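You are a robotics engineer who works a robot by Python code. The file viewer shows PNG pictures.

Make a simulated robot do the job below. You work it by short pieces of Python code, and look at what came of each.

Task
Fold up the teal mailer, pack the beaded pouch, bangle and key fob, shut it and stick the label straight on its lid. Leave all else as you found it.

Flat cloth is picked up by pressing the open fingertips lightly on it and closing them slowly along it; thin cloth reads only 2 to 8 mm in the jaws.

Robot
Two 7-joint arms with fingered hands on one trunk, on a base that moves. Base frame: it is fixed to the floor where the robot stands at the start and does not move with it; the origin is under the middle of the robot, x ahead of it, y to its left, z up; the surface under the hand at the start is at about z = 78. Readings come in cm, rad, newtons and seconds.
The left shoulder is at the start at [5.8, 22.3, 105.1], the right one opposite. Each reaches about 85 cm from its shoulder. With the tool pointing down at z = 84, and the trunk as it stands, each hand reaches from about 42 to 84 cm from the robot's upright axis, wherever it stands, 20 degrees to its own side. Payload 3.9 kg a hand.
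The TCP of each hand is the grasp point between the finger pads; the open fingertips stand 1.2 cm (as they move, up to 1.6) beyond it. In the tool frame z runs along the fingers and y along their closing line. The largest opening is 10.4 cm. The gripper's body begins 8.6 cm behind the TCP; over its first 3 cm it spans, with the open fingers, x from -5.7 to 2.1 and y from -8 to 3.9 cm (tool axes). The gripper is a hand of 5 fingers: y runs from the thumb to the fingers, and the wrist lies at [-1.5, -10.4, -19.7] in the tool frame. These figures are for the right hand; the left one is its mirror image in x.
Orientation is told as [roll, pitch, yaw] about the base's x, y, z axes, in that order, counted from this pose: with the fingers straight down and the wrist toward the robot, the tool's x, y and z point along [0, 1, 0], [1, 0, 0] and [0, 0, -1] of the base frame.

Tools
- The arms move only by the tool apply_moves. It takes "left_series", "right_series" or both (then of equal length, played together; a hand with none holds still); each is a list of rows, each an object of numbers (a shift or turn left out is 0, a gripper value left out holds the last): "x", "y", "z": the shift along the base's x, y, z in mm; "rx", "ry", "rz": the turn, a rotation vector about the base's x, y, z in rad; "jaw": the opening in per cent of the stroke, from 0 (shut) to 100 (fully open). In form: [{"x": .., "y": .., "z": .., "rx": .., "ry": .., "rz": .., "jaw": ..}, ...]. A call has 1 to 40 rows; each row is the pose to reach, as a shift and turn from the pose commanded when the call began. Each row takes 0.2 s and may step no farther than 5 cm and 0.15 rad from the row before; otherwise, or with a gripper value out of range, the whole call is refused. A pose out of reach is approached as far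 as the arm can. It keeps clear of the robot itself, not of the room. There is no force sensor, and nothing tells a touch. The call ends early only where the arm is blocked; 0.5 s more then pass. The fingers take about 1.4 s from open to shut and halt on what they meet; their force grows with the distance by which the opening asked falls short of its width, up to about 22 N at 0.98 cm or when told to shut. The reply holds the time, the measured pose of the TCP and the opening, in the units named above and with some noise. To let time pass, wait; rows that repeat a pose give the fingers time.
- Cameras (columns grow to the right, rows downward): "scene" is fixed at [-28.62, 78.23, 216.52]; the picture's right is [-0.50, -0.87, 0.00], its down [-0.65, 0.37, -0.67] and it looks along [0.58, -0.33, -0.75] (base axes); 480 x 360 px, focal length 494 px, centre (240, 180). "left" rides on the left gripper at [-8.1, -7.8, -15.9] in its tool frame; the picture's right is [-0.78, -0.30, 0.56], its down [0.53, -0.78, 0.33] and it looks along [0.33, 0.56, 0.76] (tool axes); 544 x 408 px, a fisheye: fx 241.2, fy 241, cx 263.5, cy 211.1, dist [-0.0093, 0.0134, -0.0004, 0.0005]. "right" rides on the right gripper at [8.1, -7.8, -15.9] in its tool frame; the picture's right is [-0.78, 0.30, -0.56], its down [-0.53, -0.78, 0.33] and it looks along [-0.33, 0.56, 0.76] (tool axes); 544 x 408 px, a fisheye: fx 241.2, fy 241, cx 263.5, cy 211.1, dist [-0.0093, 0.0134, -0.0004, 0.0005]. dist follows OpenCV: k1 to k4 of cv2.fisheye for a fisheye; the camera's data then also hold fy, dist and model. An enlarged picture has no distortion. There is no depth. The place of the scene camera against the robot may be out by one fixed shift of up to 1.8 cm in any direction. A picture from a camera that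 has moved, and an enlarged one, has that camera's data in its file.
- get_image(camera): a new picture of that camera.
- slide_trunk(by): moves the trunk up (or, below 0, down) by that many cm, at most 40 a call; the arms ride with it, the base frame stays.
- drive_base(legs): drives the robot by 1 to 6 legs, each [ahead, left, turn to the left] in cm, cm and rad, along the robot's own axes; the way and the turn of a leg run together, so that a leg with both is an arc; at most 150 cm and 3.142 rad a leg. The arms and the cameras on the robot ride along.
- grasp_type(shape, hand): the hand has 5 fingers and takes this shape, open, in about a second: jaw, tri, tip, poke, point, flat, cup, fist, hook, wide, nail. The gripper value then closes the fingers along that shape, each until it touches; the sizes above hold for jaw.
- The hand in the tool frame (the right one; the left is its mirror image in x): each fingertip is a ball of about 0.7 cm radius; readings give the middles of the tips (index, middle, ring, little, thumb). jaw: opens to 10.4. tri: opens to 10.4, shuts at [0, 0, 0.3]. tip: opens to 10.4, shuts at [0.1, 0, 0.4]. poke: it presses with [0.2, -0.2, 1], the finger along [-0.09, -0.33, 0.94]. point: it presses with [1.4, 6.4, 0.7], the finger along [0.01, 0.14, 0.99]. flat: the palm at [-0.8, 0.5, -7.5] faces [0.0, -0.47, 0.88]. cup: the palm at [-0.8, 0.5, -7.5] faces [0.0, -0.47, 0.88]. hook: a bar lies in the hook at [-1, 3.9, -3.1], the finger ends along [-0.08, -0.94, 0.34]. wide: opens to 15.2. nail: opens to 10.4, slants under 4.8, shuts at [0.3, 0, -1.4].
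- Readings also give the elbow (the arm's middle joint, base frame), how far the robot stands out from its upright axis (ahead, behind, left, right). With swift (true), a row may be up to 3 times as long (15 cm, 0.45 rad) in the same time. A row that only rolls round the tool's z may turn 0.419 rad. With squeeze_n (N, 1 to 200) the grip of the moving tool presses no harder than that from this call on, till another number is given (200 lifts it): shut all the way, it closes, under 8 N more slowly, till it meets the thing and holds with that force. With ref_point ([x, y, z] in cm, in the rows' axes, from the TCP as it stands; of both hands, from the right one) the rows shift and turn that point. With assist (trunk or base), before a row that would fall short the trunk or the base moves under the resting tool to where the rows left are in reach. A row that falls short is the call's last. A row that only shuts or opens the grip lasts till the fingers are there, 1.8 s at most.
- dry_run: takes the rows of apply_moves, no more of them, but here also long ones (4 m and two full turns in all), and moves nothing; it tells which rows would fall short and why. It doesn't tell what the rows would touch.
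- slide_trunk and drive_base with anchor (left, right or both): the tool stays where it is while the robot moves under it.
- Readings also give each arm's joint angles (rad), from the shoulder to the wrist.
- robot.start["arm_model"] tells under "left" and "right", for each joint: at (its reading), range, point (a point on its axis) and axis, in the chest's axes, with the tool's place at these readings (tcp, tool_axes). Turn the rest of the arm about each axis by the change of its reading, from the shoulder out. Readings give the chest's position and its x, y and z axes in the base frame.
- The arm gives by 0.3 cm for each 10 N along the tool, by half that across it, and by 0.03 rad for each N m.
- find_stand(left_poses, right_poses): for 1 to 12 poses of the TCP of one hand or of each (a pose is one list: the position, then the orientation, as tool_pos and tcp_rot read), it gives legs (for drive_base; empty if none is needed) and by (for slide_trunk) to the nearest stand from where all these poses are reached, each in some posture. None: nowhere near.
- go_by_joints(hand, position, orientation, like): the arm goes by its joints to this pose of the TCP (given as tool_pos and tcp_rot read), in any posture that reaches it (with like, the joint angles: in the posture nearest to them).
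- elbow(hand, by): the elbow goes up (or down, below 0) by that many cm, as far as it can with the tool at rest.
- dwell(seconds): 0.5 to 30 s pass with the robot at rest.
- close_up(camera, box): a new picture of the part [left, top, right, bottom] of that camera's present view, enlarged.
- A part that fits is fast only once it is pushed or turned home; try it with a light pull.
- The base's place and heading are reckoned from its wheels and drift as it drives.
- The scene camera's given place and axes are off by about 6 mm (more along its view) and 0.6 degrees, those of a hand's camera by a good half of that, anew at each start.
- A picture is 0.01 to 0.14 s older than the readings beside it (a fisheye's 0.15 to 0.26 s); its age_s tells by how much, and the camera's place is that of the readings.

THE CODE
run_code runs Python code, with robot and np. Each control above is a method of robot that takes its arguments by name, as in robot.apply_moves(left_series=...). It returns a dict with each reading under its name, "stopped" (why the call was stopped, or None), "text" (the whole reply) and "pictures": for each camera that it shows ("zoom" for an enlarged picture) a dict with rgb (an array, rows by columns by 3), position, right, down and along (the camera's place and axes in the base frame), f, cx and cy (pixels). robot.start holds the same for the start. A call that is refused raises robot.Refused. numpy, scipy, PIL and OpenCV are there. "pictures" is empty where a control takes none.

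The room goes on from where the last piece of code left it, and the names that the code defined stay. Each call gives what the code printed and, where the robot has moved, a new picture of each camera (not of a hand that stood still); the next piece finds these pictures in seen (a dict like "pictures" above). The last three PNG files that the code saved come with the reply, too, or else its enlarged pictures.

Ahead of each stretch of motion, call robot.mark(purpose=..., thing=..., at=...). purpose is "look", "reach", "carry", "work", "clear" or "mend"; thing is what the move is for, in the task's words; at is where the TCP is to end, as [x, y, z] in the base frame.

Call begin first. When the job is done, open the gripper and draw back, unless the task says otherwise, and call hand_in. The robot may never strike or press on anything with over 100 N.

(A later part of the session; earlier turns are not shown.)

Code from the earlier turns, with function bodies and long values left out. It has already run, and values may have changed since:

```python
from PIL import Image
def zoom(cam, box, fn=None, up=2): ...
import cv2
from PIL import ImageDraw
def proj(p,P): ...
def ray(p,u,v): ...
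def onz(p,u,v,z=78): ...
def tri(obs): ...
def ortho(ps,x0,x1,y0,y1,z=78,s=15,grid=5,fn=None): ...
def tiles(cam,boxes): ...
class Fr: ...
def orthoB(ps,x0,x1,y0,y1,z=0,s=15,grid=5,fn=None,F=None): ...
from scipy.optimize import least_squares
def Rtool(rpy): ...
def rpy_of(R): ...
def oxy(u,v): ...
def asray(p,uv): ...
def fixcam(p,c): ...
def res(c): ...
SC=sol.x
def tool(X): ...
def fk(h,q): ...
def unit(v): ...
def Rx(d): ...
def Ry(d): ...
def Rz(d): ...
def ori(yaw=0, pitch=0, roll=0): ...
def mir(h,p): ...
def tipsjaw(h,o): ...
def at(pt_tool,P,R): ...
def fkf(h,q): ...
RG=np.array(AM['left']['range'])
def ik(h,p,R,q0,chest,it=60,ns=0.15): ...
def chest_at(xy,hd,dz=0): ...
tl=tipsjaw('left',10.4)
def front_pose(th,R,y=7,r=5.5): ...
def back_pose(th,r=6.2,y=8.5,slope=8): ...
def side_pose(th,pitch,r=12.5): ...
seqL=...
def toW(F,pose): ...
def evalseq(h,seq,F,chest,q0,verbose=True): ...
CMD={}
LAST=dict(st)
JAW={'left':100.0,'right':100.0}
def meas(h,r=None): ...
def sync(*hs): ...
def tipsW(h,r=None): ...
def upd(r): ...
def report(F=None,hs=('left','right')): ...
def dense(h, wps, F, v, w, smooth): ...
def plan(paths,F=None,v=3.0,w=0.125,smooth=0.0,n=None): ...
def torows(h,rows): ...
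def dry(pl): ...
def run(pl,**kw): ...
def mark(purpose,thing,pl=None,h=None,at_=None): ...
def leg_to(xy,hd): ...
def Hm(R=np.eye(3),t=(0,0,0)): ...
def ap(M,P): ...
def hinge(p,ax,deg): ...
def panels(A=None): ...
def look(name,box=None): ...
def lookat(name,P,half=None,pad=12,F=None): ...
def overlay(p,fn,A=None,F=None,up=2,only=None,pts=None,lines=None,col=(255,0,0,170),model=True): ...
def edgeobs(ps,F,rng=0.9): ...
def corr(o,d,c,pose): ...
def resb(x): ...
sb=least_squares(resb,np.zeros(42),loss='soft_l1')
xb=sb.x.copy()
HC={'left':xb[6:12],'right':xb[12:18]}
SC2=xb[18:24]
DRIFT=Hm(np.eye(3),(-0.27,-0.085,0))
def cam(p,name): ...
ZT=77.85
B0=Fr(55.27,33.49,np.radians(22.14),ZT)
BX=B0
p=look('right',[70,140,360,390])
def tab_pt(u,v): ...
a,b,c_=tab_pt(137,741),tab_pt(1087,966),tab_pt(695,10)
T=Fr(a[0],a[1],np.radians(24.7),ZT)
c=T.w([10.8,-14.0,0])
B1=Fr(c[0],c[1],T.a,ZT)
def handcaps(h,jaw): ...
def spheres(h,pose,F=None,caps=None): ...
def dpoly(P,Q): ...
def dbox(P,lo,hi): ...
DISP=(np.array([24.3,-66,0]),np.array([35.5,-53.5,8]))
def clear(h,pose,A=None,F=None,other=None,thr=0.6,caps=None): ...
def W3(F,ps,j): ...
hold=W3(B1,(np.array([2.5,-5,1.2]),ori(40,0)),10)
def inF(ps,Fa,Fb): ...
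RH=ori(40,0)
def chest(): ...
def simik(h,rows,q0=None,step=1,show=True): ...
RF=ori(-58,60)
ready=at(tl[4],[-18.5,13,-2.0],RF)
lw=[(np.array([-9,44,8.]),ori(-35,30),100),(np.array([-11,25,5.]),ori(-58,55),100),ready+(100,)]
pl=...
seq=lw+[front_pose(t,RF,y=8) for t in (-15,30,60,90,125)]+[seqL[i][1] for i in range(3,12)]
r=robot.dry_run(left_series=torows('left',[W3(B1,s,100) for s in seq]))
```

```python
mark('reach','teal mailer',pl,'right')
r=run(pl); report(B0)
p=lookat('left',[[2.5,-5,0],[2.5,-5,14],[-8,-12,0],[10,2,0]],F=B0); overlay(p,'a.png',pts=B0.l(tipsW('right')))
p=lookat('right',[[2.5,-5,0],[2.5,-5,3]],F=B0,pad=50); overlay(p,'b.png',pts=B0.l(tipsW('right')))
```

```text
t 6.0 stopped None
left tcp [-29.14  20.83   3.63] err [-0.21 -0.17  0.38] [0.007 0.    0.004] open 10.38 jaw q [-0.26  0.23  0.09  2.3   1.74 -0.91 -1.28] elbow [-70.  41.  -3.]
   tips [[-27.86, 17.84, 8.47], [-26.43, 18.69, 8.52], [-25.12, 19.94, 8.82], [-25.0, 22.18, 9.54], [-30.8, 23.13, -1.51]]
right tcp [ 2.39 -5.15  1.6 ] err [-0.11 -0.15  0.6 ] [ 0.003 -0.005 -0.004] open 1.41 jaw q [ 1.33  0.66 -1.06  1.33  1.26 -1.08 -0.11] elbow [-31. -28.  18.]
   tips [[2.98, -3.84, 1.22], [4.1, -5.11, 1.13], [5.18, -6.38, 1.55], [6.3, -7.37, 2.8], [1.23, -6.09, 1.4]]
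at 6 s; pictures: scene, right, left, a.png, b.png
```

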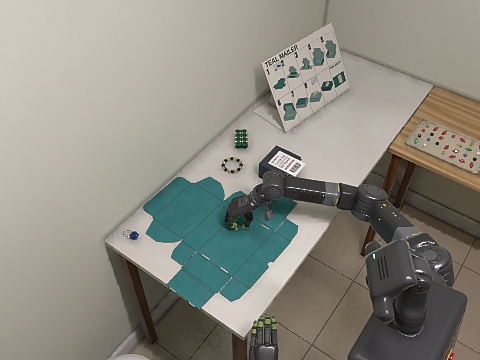

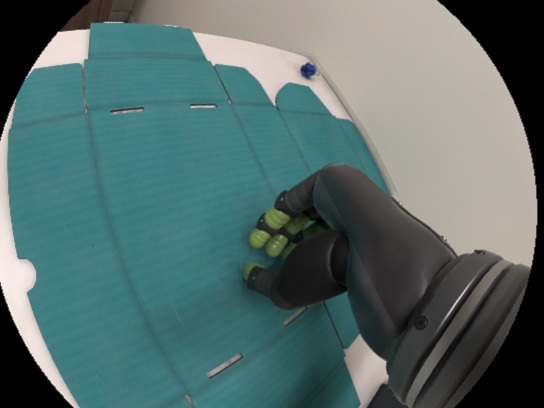

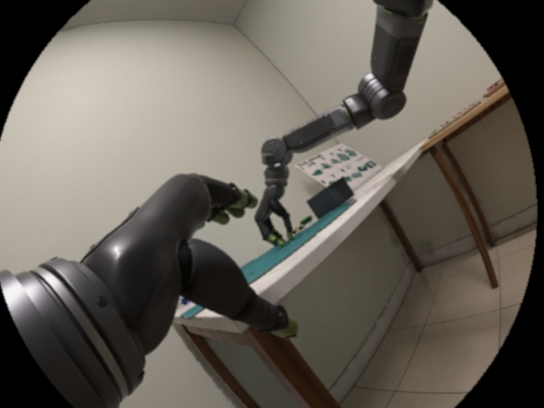

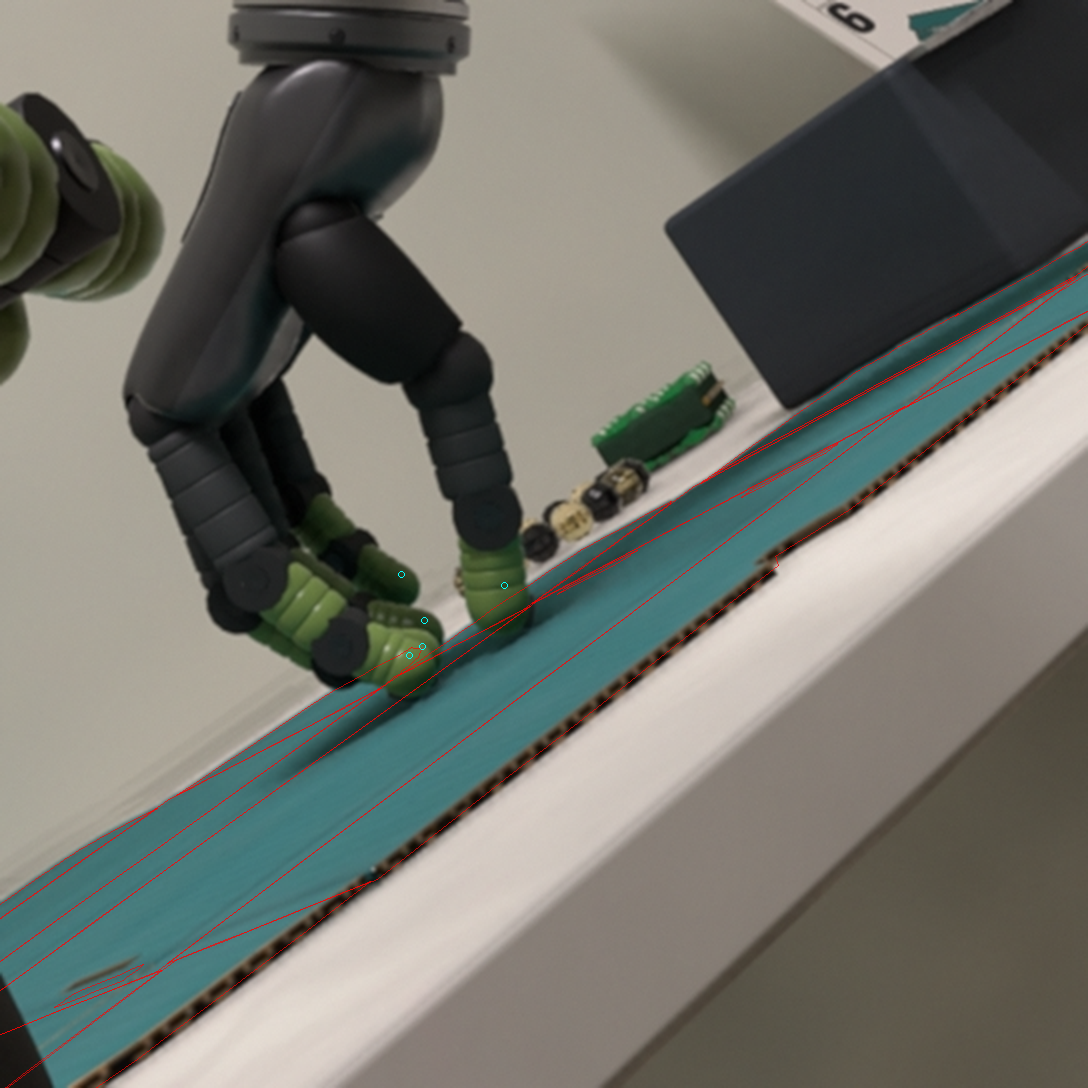

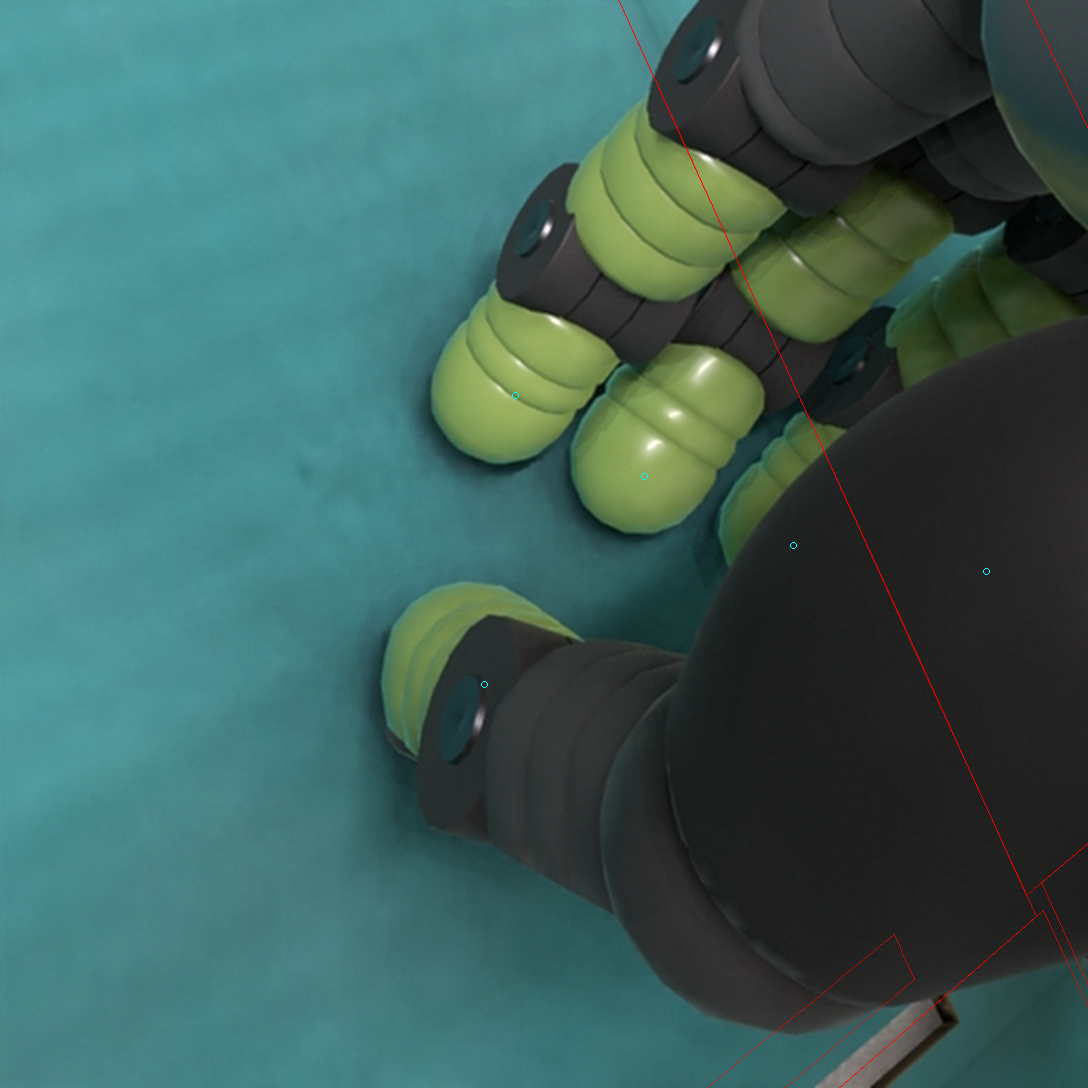

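```python
print(LAST['right_fingertips'],LAST['left_fingertips'])
def drawhand(p,h,fn,up=2,caps=None):
    im=Image.fromarray(p['rgb']); im=im.resize((im.width*up,im.height*up),Image.LANCZOS); d=ImageDraw.Draw(im,'RGBA')
    pp,R=meas(h)
    for n,a,b,r in caps or handcaps(h,JAW[h]):
        if n[:2] in('f2','f1') or n in('palm1','palm2'): continue
        for X in (a,b):
            W=R@X+pp; u,v=proj(p,W)*up; rr=r*p['f']*up/np.linalg.norm(W-p['position']); d.ellipse([u-rr,v-rr,u+rr,v+rr],outline=(255,255,0,160))
    im.save(fn)
p=lookat('left',[[2.5,-5,0],[2.5,-5,24],[-12,-12,24]],F=B0); drawhand(p,'right','a.png')
p=lookat('scene',[[2.5,-5,0],[2.5,-5,24],[-12,-12,24]],F=B0,pad=20); drawhand(p,'right','b.png')
```

```text
[[0.63, 1.29, 0.39], [-1.07, 1.34, 0.48], [-2.74, 1.36, 0.06], [-4.21, 1.59, -1.19], [0.02, -1.49, 0.19]] [[-0.64, 5.79, 0.3], [1.03, 5.88, 0.38], [2.82, 6.0, -0.01], [4.2, 5.72, -1.9], [-0.07, -5.87, 0.15]]
at 6 s; pictures: a.png, b.png
```

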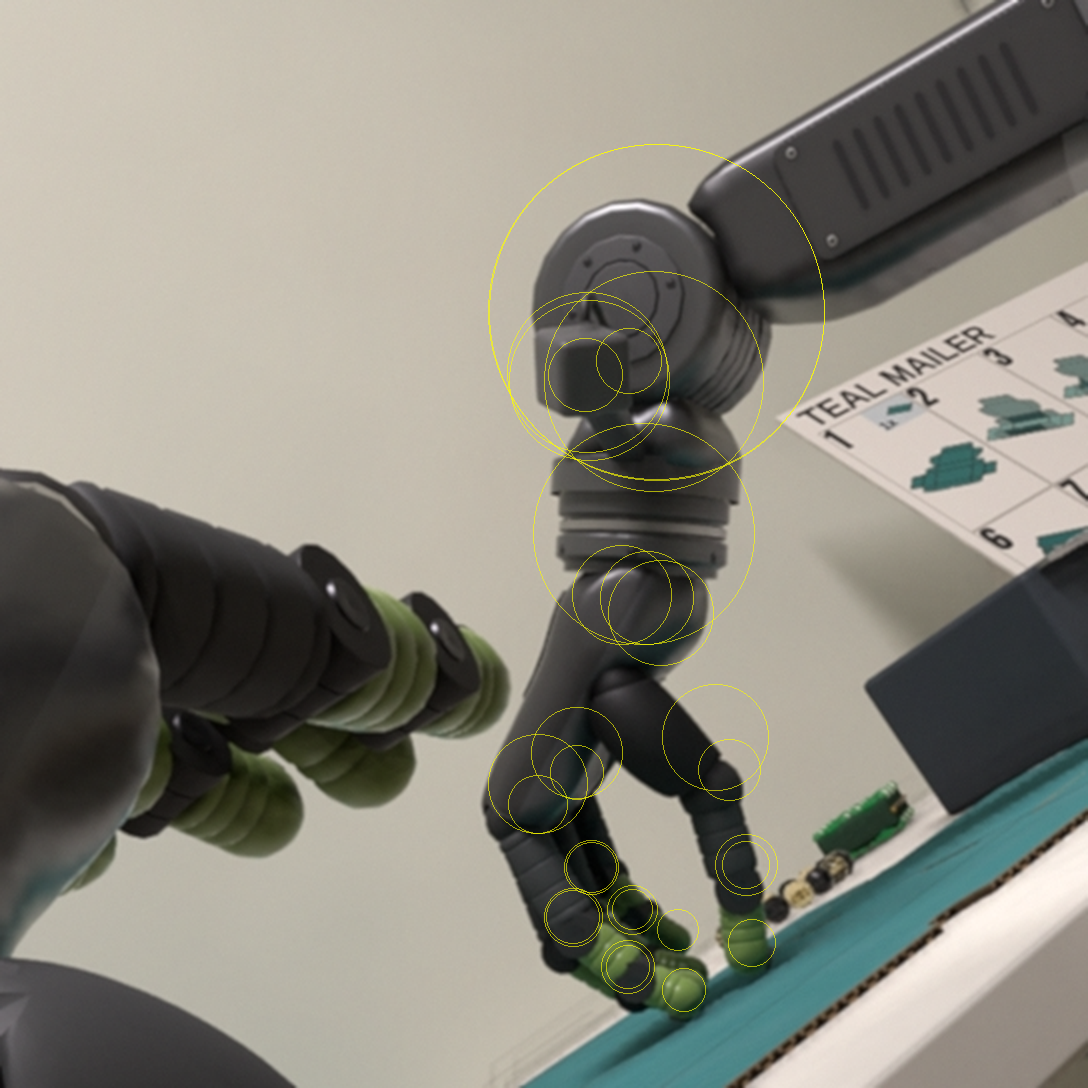

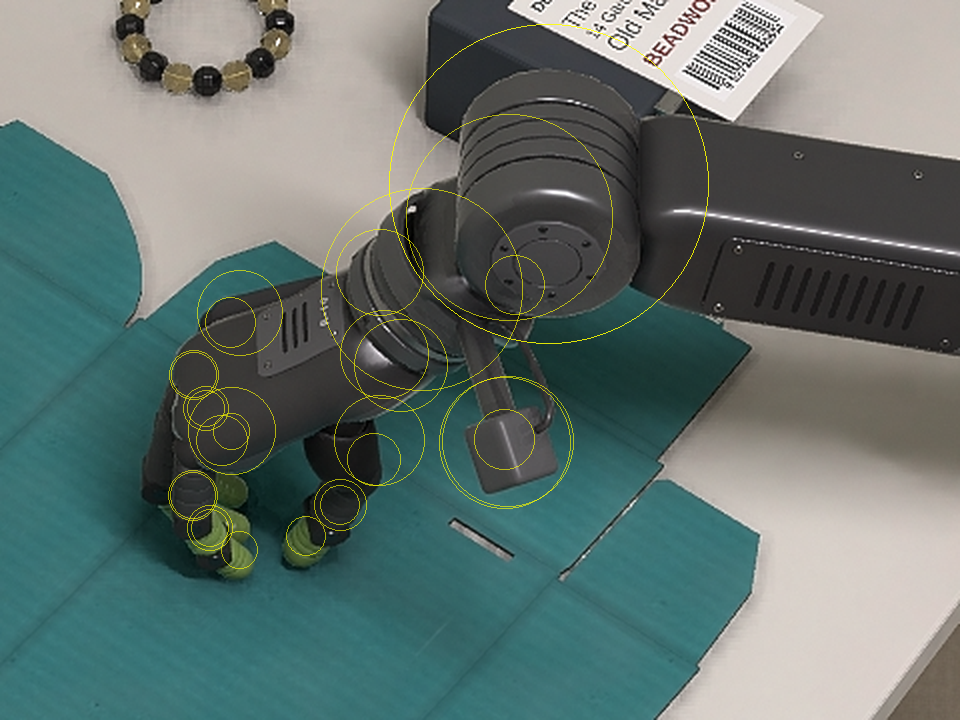

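```python
def handcaps(h,jaw):
    o=jaw*0.104; tp=tipsjaw('right',o); s=o/10.4; C=[]
    mcp=np.array([[1.1,2.4,-7.0],[-0.9,2.7,-7.3],[-2.7,2.4,-7.0],[-4.4,1.8,-7.6]])
    for i in range(4):
        a,b=mcp[i],tp[i]; d=unit(b-a); n=np.array([0,d[2],-d[1]]); bl=(0.45+1.2*(1-s))*(1.3 if i==1 else 1)
        pip=a+(b-a)*0.47+n*bl; dip=a+(b-a)*0.78+n*bl*0.7
        C+=[(f'f{i}p',a,pip,1.0),(f'f{i}m',pip,dip,0.9),(f'f{i}d',dip,b,0.8),(f'palm{i}',a+[0,-0.4,-0.6],np.array([a[0]*0.6-0.6,-4.3,-12.0]),1.5)]
    cmc=np.array([0,-2.6,-8.6]); b=tp[4]; m=np.array([0.1,-3.2-1.9*s,-4.9-0.5*s]); ip=m+(b-m)*0.6+np.array([0.1,-0.3,0])
    C+=[('t0',cmc,m-unit(m-cmc)*1.2,1.6),('t1',m,ip,1.05),('td',ip,b,0.8)]
    C+=[('flange',np.array([-1.5,-6.2,-14.1]),np.array([-1.5,-9,-17.8]),3.3),('wrist',np.array([-1.5,-10.4,-19.7]),np.array([-1.5,-10.4,-19.71]),4.9),('cam',np.array([8.5,-8.3,-16.6]),np.array([8.6,-8.4,-16.8]),2.0),('brk',np.array([8.3,-8.3,-16.8]),np.array([2,-9,-18]),1.1)]
    return [(n,mir(h,a),mir(h,b),r) for n,a,b,r in C]
hp=(B0.l(CMD['right'][0]),B0.R.T@CMD['right'][1]); hp[0][2]=1.2
def Tfr(x,y,deg): c=T.w([x,y,0]); return Fr(c[0],c[1],T.a+np.radians(deg),T.o[2])
wps=[inF(hp,Tfr(*a),B0)+(12,2.2) for a in [(21.2,-25.6,-2.5),(13.5,-23.5,-1.5),(10.8,-14,0)]]
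pl=plan({'right':wps},F=B0,smooth=1.5); dry(pl)
print([clear('right',x,None,B0,CMD['left']+(100,)) for x in pl['right']][-2:])
mark('work','teal mailer',pl); r=run(pl); BX=B1; report(B1)
TE=[B1.l(T.w([[58,0,0],[0,0,0],[0,-60,0]]))]
p=look('scene',[110,170,310,350]); overlay(p,'a.png',lines=TE)
p=look('right'); overlay(p,'b.png',lines=TE)
```

```text
dry 10 every row is in reach
right fingertips at the last pose, as now bent (base frame): [[44.8, 37.2, 78.9], [46.4, 36.6, 78.9], [47.8, 35.9, 79.3], [49.2, 35.5, 80.5], [44.2, 34.5, 79.0]]
[['table:f1d -0.0'], ['table:f1d -0.0']]
t 8.6 stopped None
left tcp [-17.31  10.32   3.41] err [-0.29 -0.3   0.16] [ 0.007 -0.     0.004] open 10.38 jaw q [-0.26  0.23  0.09  2.3   1.74 -0.92 -1.28] elbow [-57.  33.  -3.]
   tips [[-16.17, 7.28, 8.25], [-14.69, 8.07, 8.3], [-13.33, 9.26, 8.6], [-13.11, 11.49, 9.32], [-18.86, 12.7, -1.73]]
right tcp [ 2.52 -5.16  1.64] err [ 0.02 -0.16  0.44] [ 0.002 -0.004  0.001] open 1.31 jaw q [ 1.26  0.64 -1.13  1.8   1.   -1.18  0.37] elbow [-21. -38.  16.]
   tips [[3.22, -3.77, 1.23], [4.23, -5.11, 1.17], [5.32, -6.38, 1.59], [6.44, -7.36, 2.84], [1.38, -5.98, 1.29]]
at 9 s; pictures: scene, right, a.png, b.png
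```

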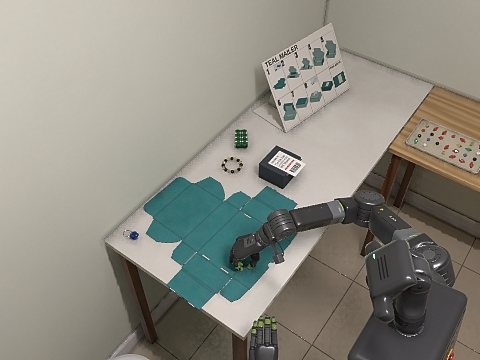

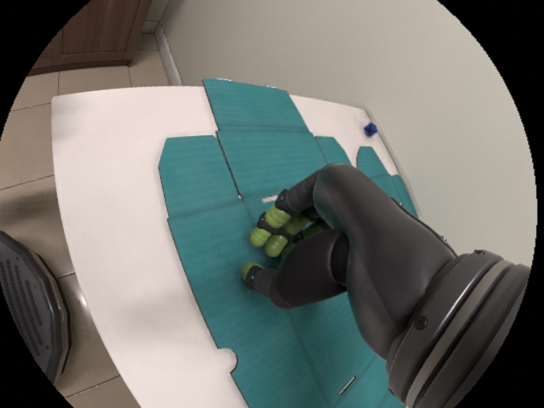

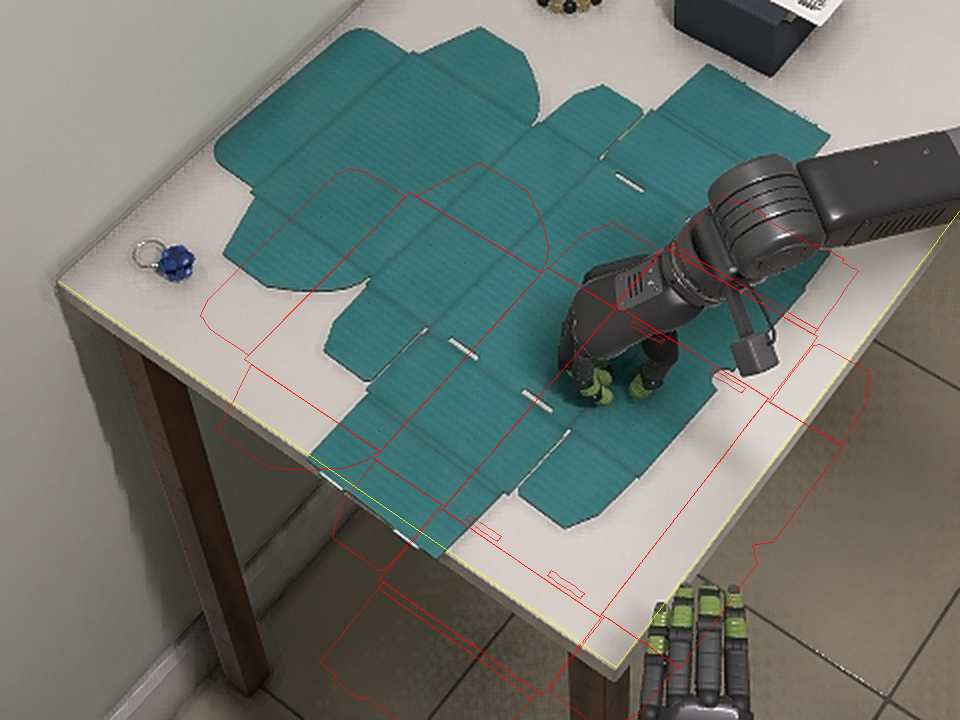

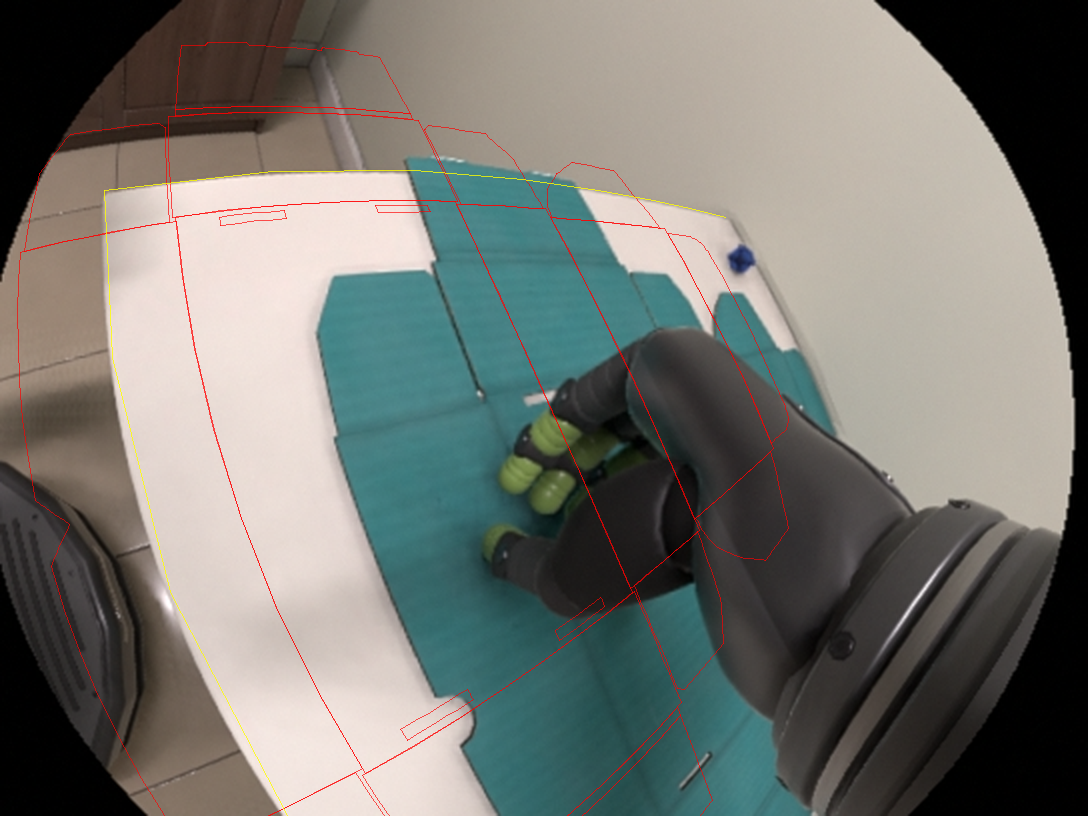

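```python
BX=B0; report(B0); print(LAST['right_fingertips'],LAST['chest position'],LAST['chest axes'])
tp=B0.l(tipsW('right'))
p=lookat('left',tp,pad=12); overlay(p,'a.png',pts=tp,model=False)
p=look('scene',[110,170,310,350]); overlay(p,'b.png')
p=lookat('right',tp[[0,1,4]],pad=25); overlay(p,'c.png',pts=tp)
```

```text
t 8.6 stopped None
left tcp [-29.21  20.68   3.41] err [-0.28 -0.31  0.16] [0.007 0.    0.004] open 10.38 jaw q [-0.26  0.23  0.09  2.3   1.74 -0.92 -1.28] elbow [-70.  41.  -3.]
   tips [[-27.93, 17.69, 8.25], [-26.5, 18.55, 8.3], [-25.19, 19.8, 8.6], [-25.07, 22.04, 9.32], [-30.87, 22.98, -1.73]]
right tcp [-8.71  6.1   1.64] err [ 0.02 -0.16  0.44] [ 0.003 -0.004  0.001] open 1.31 jaw q [ 1.26  0.64 -1.13  1.8   1.   -1.18  0.37] elbow [-31. -28.  16.]
   tips [[-8.07, 7.52, 1.23], [-7.0, 6.22, 1.17], [-5.86, 5.01, 1.59], [-4.7, 4.08, 2.84], [-9.81, 5.23, 1.29]]
[[0.61, 1.43, 0.42], [-1.07, 1.34, 0.48], [-2.74, 1.36, 0.06], [-4.21, 1.59, -1.19], [0.1, -1.4, 0.34]] [-5.9, 20.79, 105.75] [[0.8959, 0.412, -0.1663], [-0.4177, 0.9086, 0.0003], [0.1512, 0.0692, 0.9861]]
at 9 s; pictures: a.png, b.png, c.png
```

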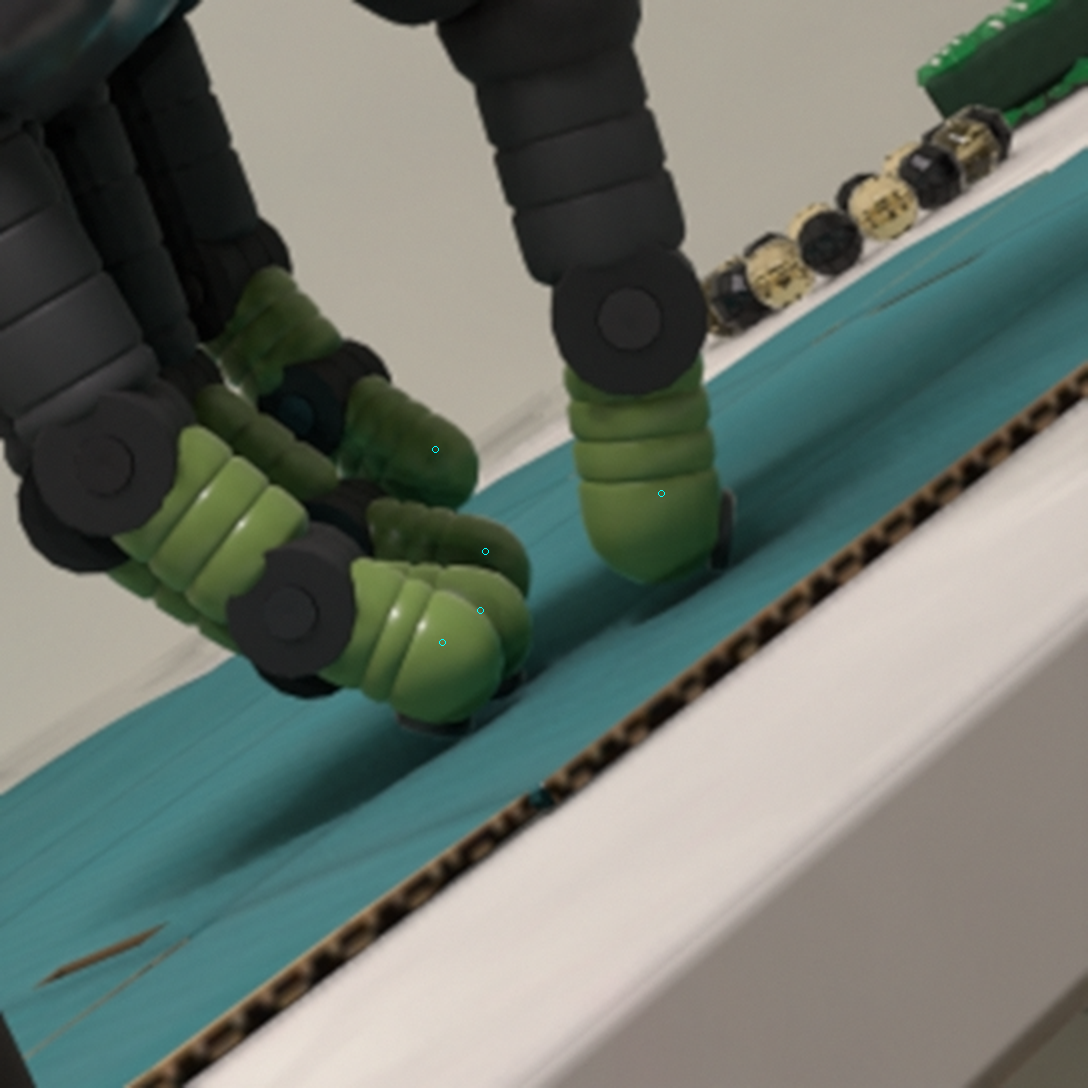

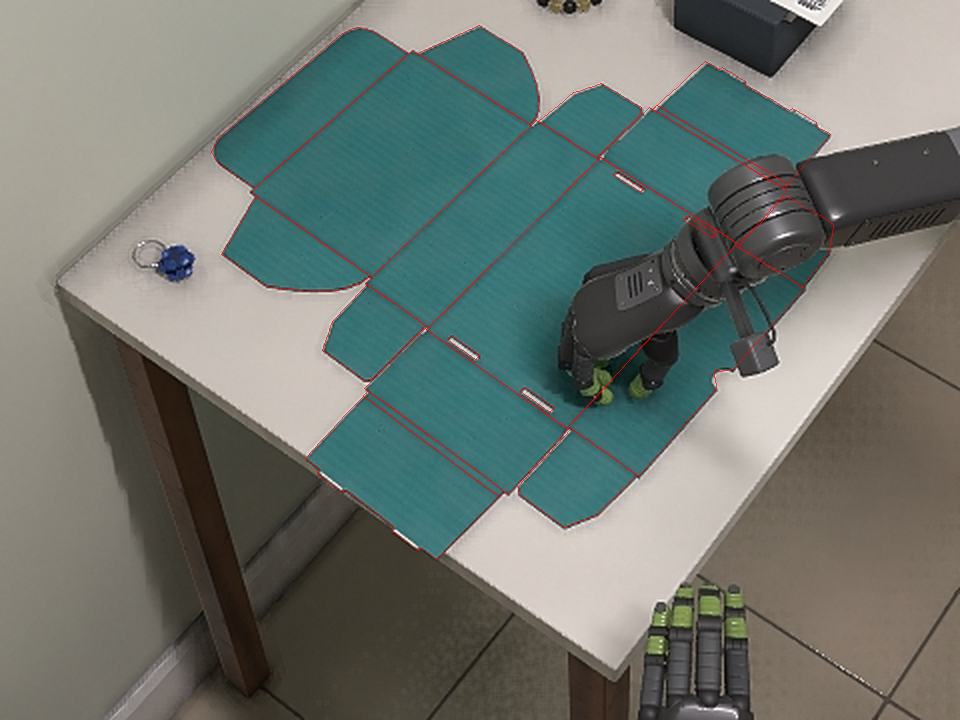

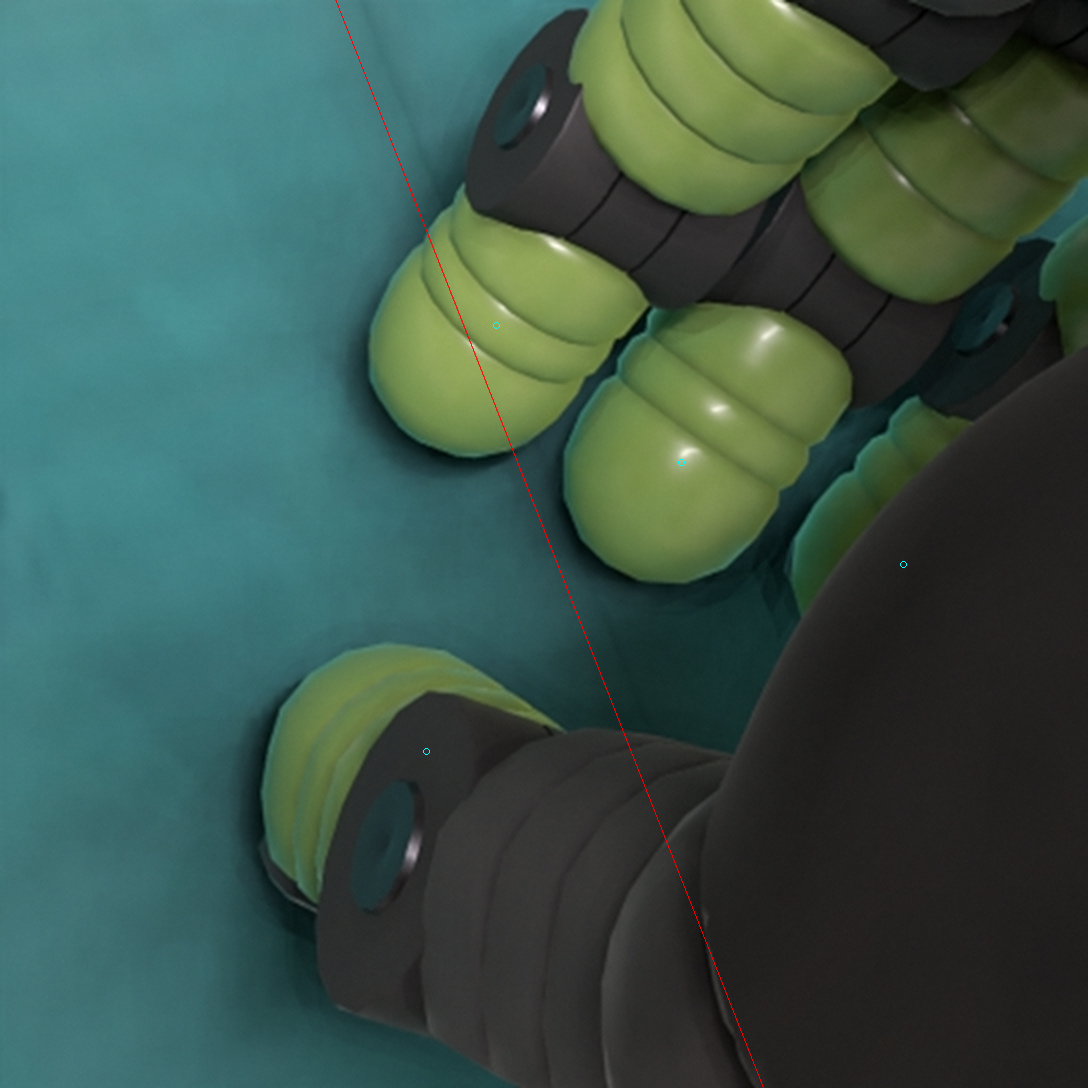

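```python
def RHo(lean=0,yaw=90): return Ry(-lean)@ori(yaw,0)
print(RHo(20)[:,2])
RH=RHo(5)
cur=B0.l(CMD['right'][0])
pl=plan({'right':[(cur+[0.8,-1,2.2],ori(45,0),20),(np.array([-1,-4,3.6]),RH,80),(np.array([-0.5,-4.5,2.4]),RH,80,2),(np.array([-0.5,-4.5,0.95]),RH,80,0.8)]},F=B0,smooth=0.7)
dry(pl)
mark('mend','teal mailer',pl); r=run(pl); report(B0); print(LAST['right_fingertips'])
tp=B0.l(tipsW('right'))
p=lookat('left',tp,pad=12); overlay(p,'a.png',pts=tp,model=False)
```

```text
[ 0.34202014  0.         -0.93969262]
dry 11 every row is in reach
right fingertips at the last pose, as now bent (base frame): [[55.4, 30.0, 78.6], [57.0, 30.7, 78.8], [58.4, 31.3, 79.3], [59.6, 32.0, 80.6], [56.9, 27.6, 78.7]]
t 11.1 stopped None
left tcp [-29.24  20.69   3.44] err [-0.31 -0.31  0.19] [0.006 0.    0.   ] open 10.38 jaw q [-0.26  0.23  0.09  2.3   1.74 -0.92 -1.29] elbow [-70.  41.  -3.]
   tips [[-27.98, 17.69, 8.29], [-26.54, 18.55, 8.33], [-25.22, 19.79, 8.64], [-25.09, 22.03, 9.35], [-30.89, 22.99, -1.7]]
right tcp [-0.64 -4.73  1.58] err [-0.14 -0.23  0.63] [ 0.006  0.    -0.   ] open 8.37 jaw q [ 1.36  0.57 -1.    1.07  1.68 -1.38 -1.2 ] elbow [-29. -26.  18.]
   tips [[-1.28, 0.08, 1.11], [0.59, 0.03, 1.32], [2.16, 0.1, 1.73], [3.47, 0.32, 3.49], [-0.56, -9.79, 1.22]]
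[[0.68, 4.8, 0.44], [-1.2, 4.76, 0.39], [-2.8, 4.83, 0.12], [-4.26, 5.06, -1.52], [-0.05, -5.06, 0.34]]
at 11 s; pictures: scene, right, a.png
```

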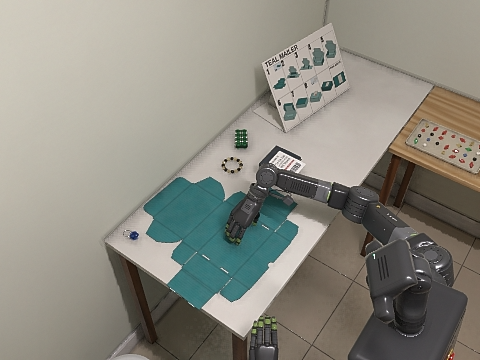

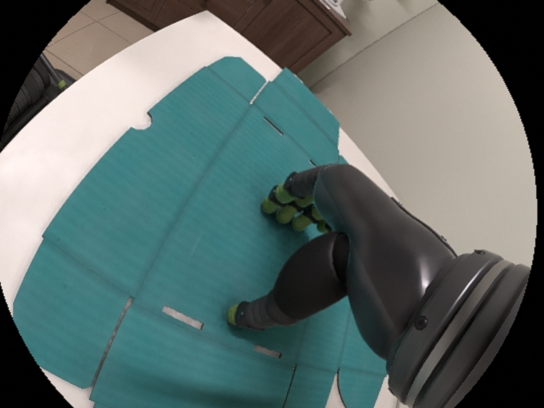

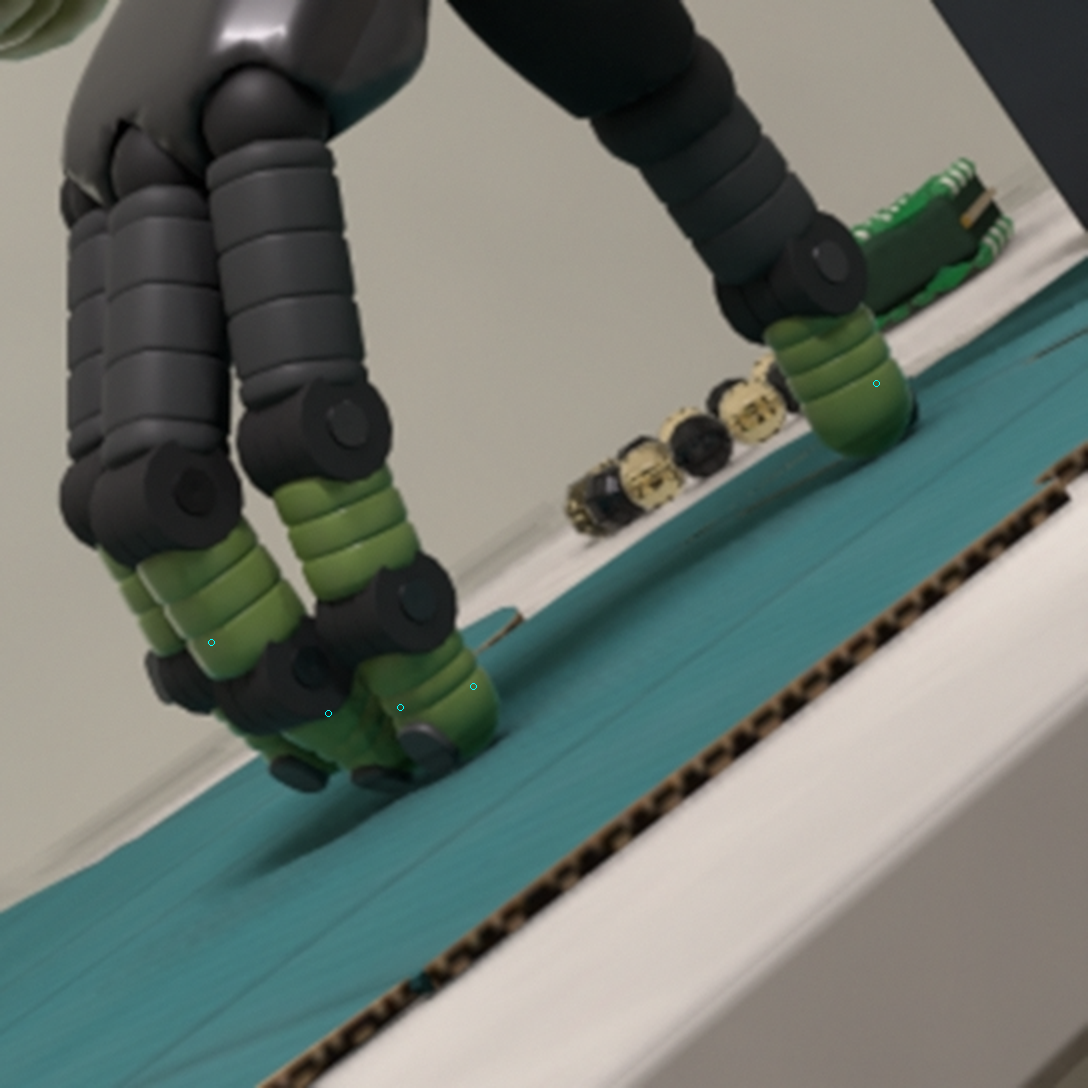

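```python
hp=(np.array([-0.5,-4.5,1.08]),RHo(9))
print(T.l(B0.o),np.degrees(B0.a-T.a))
wps=[inF(hp,Tfr(*a),B0)+(80,2.0) for a in [(21.0,-25.6,-2.5),(14,-23.8,-1.5)]]
pl=plan({'right':wps},F=B0,smooth=0.7)
mark('work','teal mailer',pl); r=run(pl); BX=Tfr(14,-23.8,-1.5); report()
p=look('scene',[110,170,310,350]); overlay(p,'a.png')
```

```text
[ 21.74704825 -25.64291698   0.        ] -2.5599999999999996
t 12.8 stopped None
left tcp [-21.02  19.59   3.41] err [-0.28 -0.3   0.16] [ 0.006 -0.     0.001] open 10.38 jaw q [-0.26  0.23  0.09  2.3   1.74 -0.92 -1.29] elbow [-62.  41.  -3.]
   tips [[-19.81, 16.58, 8.26], [-18.36, 17.4, 8.3], [-17.02, 18.62, 8.61], [-16.85, 20.86, 9.32], [-22.63, 21.92, -1.73]]
right tcp [-0.35 -4.71  1.58] err [ 0.15 -0.21  0.5 ] [ 0.012 -0.006 -0.005] open 8.5 jaw q [ 1.23  0.78 -1.    1.57  1.64 -1.23 -0.98] elbow [-26. -32.  16.]
   tips [[-0.81, 0.25, 1.19], [0.86, 0.27, 1.47], [2.46, 0.1, 1.97], [3.63, 0.3, 3.83], [-0.34, -9.77, 1.15]]
at 13 s; pictures: scene, right, a.png
```

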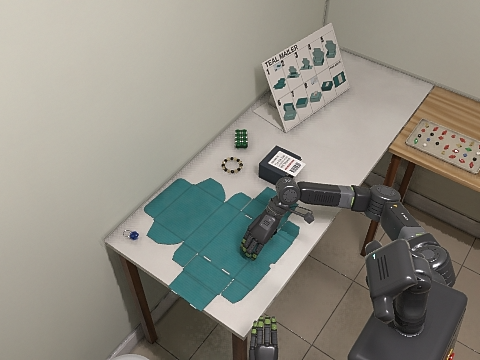

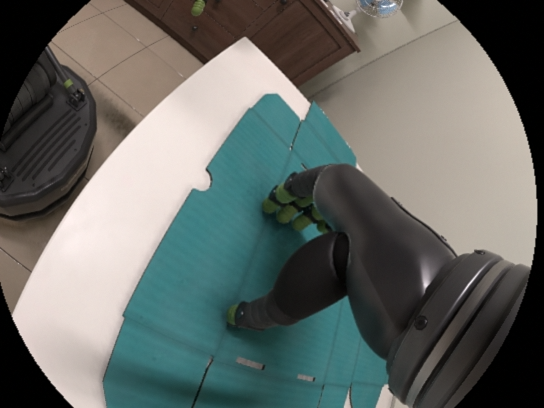

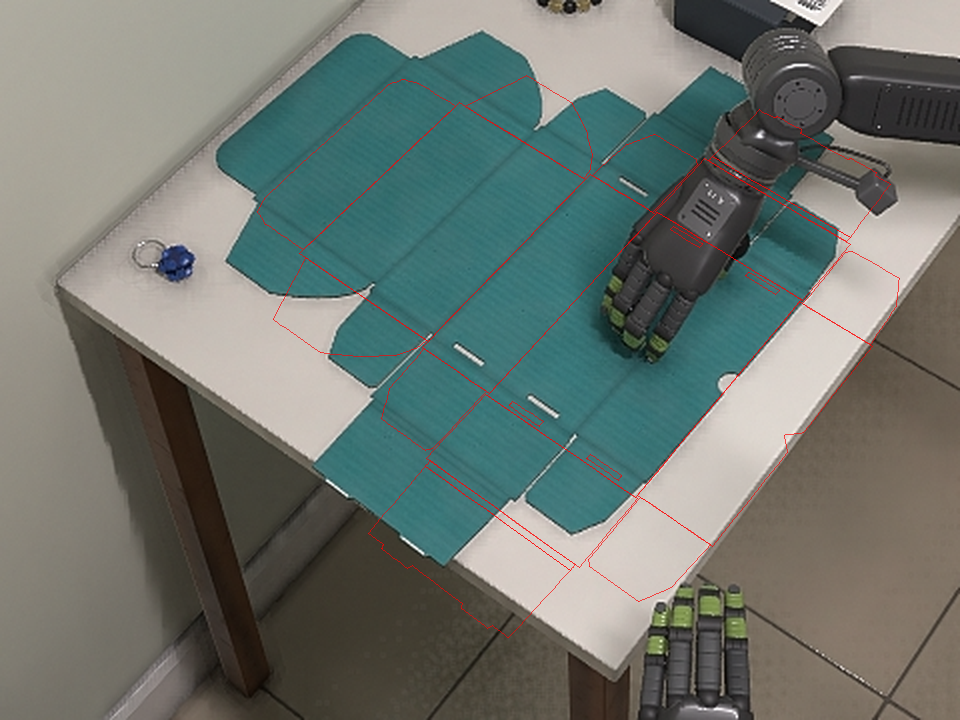

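```python
ZT=78.0
T=Fr(T.o[0],T.o[1],T.a,ZT); B1=Fr(B1.o[0],B1.o[1],B1.a,ZT)
def fitflat(ps,F,rng=1.5,it=2):
    for k in range(it):
        ob=edgeobs(ps,F,rng if k==0 else 0.7)
        def rs(x):
            G=Fr(F.o[0]+x[0],F.o[1]+x[1],F.a+x[2],ZT); r=[]
            for p,d,xy,n,t in ob:
                ol=G.l(p['position']); X=np.r_[xy,0.05]; N=unit(np.cross(np.r_[t,0],X-ol)); r.append(np.linalg.norm(X-ol)*(N@(G.R.T@d))/0.1)
            return r
        s=least_squares(rs,np.zeros(3),loss='soft_l1'); F=Fr(F.o[0]+s.x[0],F.o[1]+s.x[1],F.a+s.x[2],ZT)
    print('n',len(ob),'res',np.median(np.abs(s.fun))*0.1,'in T',T.l(F.o).round(2),np.degrees(F.a-T.a).round(2)); return F
ps=[look('scene',[x,y,x+100,y+75]) for x in (120,200) for y in (170,240)]
BX=fitflat(ps,Tfr(21,-25.4,-2.5))
p=look('right',[90,40,400,350]); Fr_=fitflat([p],BX); overlay(p,'a.png',lines=[BX.l(T.w([[58,0,0],[0,0,0],[0,-60,0]]))])
p=lookat('scene',[[-8,24,0],[8,28,0],[-8,28,0]]); overlay(p,'b.png',lines=[BX.l(T.w([[58,0,0],[0,0,0],[0,-60,0]]))])
print(T.l(BX.w([[-6.95,26.45,0],[6.95,26.45,0]])))
```

```text
n 100 res 0.0399590258013984 in T [ 20.98 -25.35   0.  ] -2.33
n 37 res 0.014325865344385534 in T [ 20.94 -25.64   0.  ] -2.57
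[[15.10993093  1.3573904   0.        ]
 [28.99848225  0.79334937  0.        ]]
at 13 s; pictures: a.png, b.png
```

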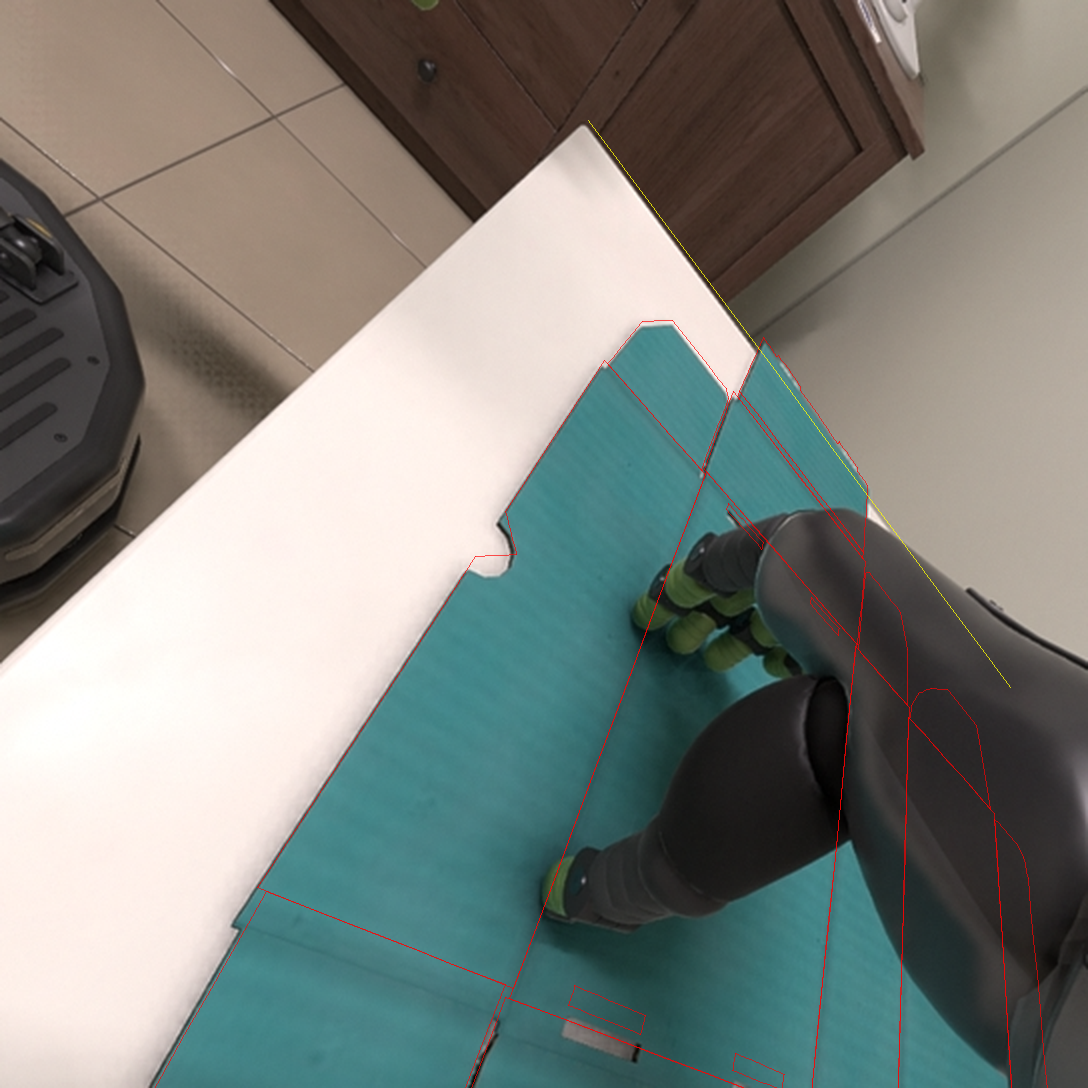

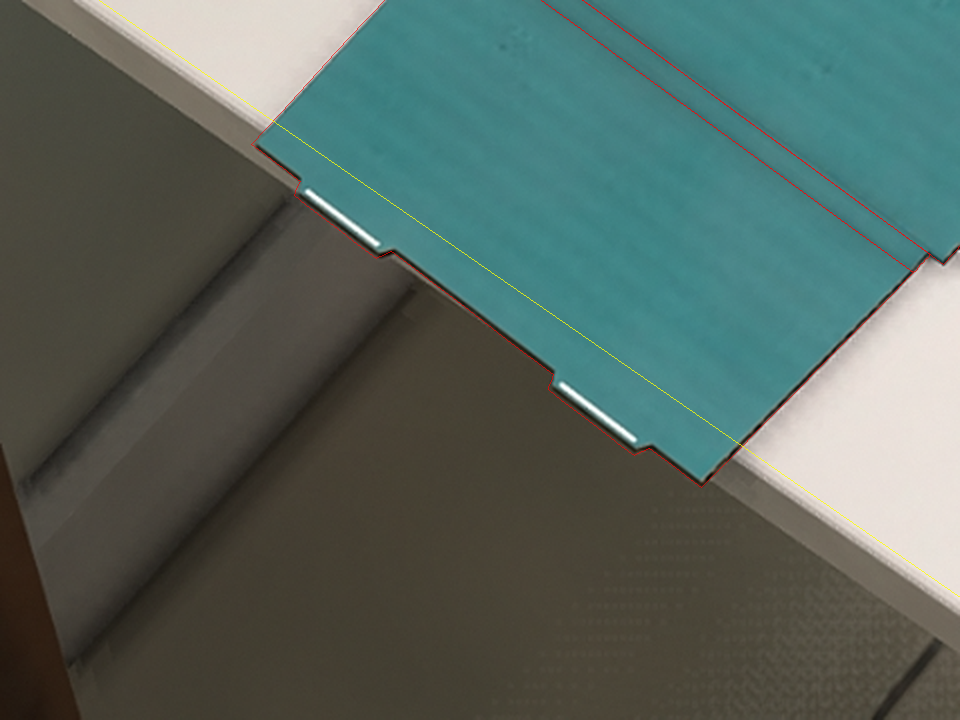

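```python
def PU(pitchdown=15,yaw=-90,roll=-180): return ori(yaw,90-pitchdown,roll)
t50=tipsjaw('left',5.2)
stage=at(t50[1],[18.0,2.6,-1.5],PU(15))
print(stage[0],stage[1].round(2),(t50@stage[1].T+stage[0]).round(2))
lw=[(np.array([-4,6,5.]),ori(-70,68,-45),85),(np.array([7,11,4.]),ori(-85,75,-115),65),(stage[0]+[-1,4,0],PU(15,roll=-170),50),stage+(50,2)]
pl=plan({'left':lw},F=T,smooth=2.0,w=0.14,v=3.5)
simik('left',pl['left']); dry(pl)
for i in range(0,len(pl['left']),2): print(i,clear('left',pl['left'][i],{},BX,CMD['right']+(80,),thr=1.5))
```

```text
[19.1         2.13226748  1.79108284] [[-1.    0.    0.  ]
 [-0.    0.26 -0.97]
 [-0.   -0.97 -0.26]] [[19.7   2.65 -1.49]
 [18.    2.6  -1.5 ]
 [16.35  3.01 -1.49]
 [14.85  4.5  -1.04]
 [19.1   1.02  4.99]]
simik left worst margin,row,joint,err (np.float64(0.25), 0, 4, np.float64(0.0)) end q [ 1.1   0.54 -0.67  1.19  1.49 -1.56  1.95]
dry 24 every row is in reach
left fingertips at the last pose, as now bent (base frame): [[41.2, 58.7, 74.4], [39.7, 57.9, 74.3], [38.0, 57.6, 74.3], [35.9, 58.6, 75.1], [41.9, 55.8, 85.7]]
0 []
2 []
4 []
6 []
8 []
10 []
12 []
14 []
16 []
18 []
20 []
22 []
at 13 s; pictures: scene
```

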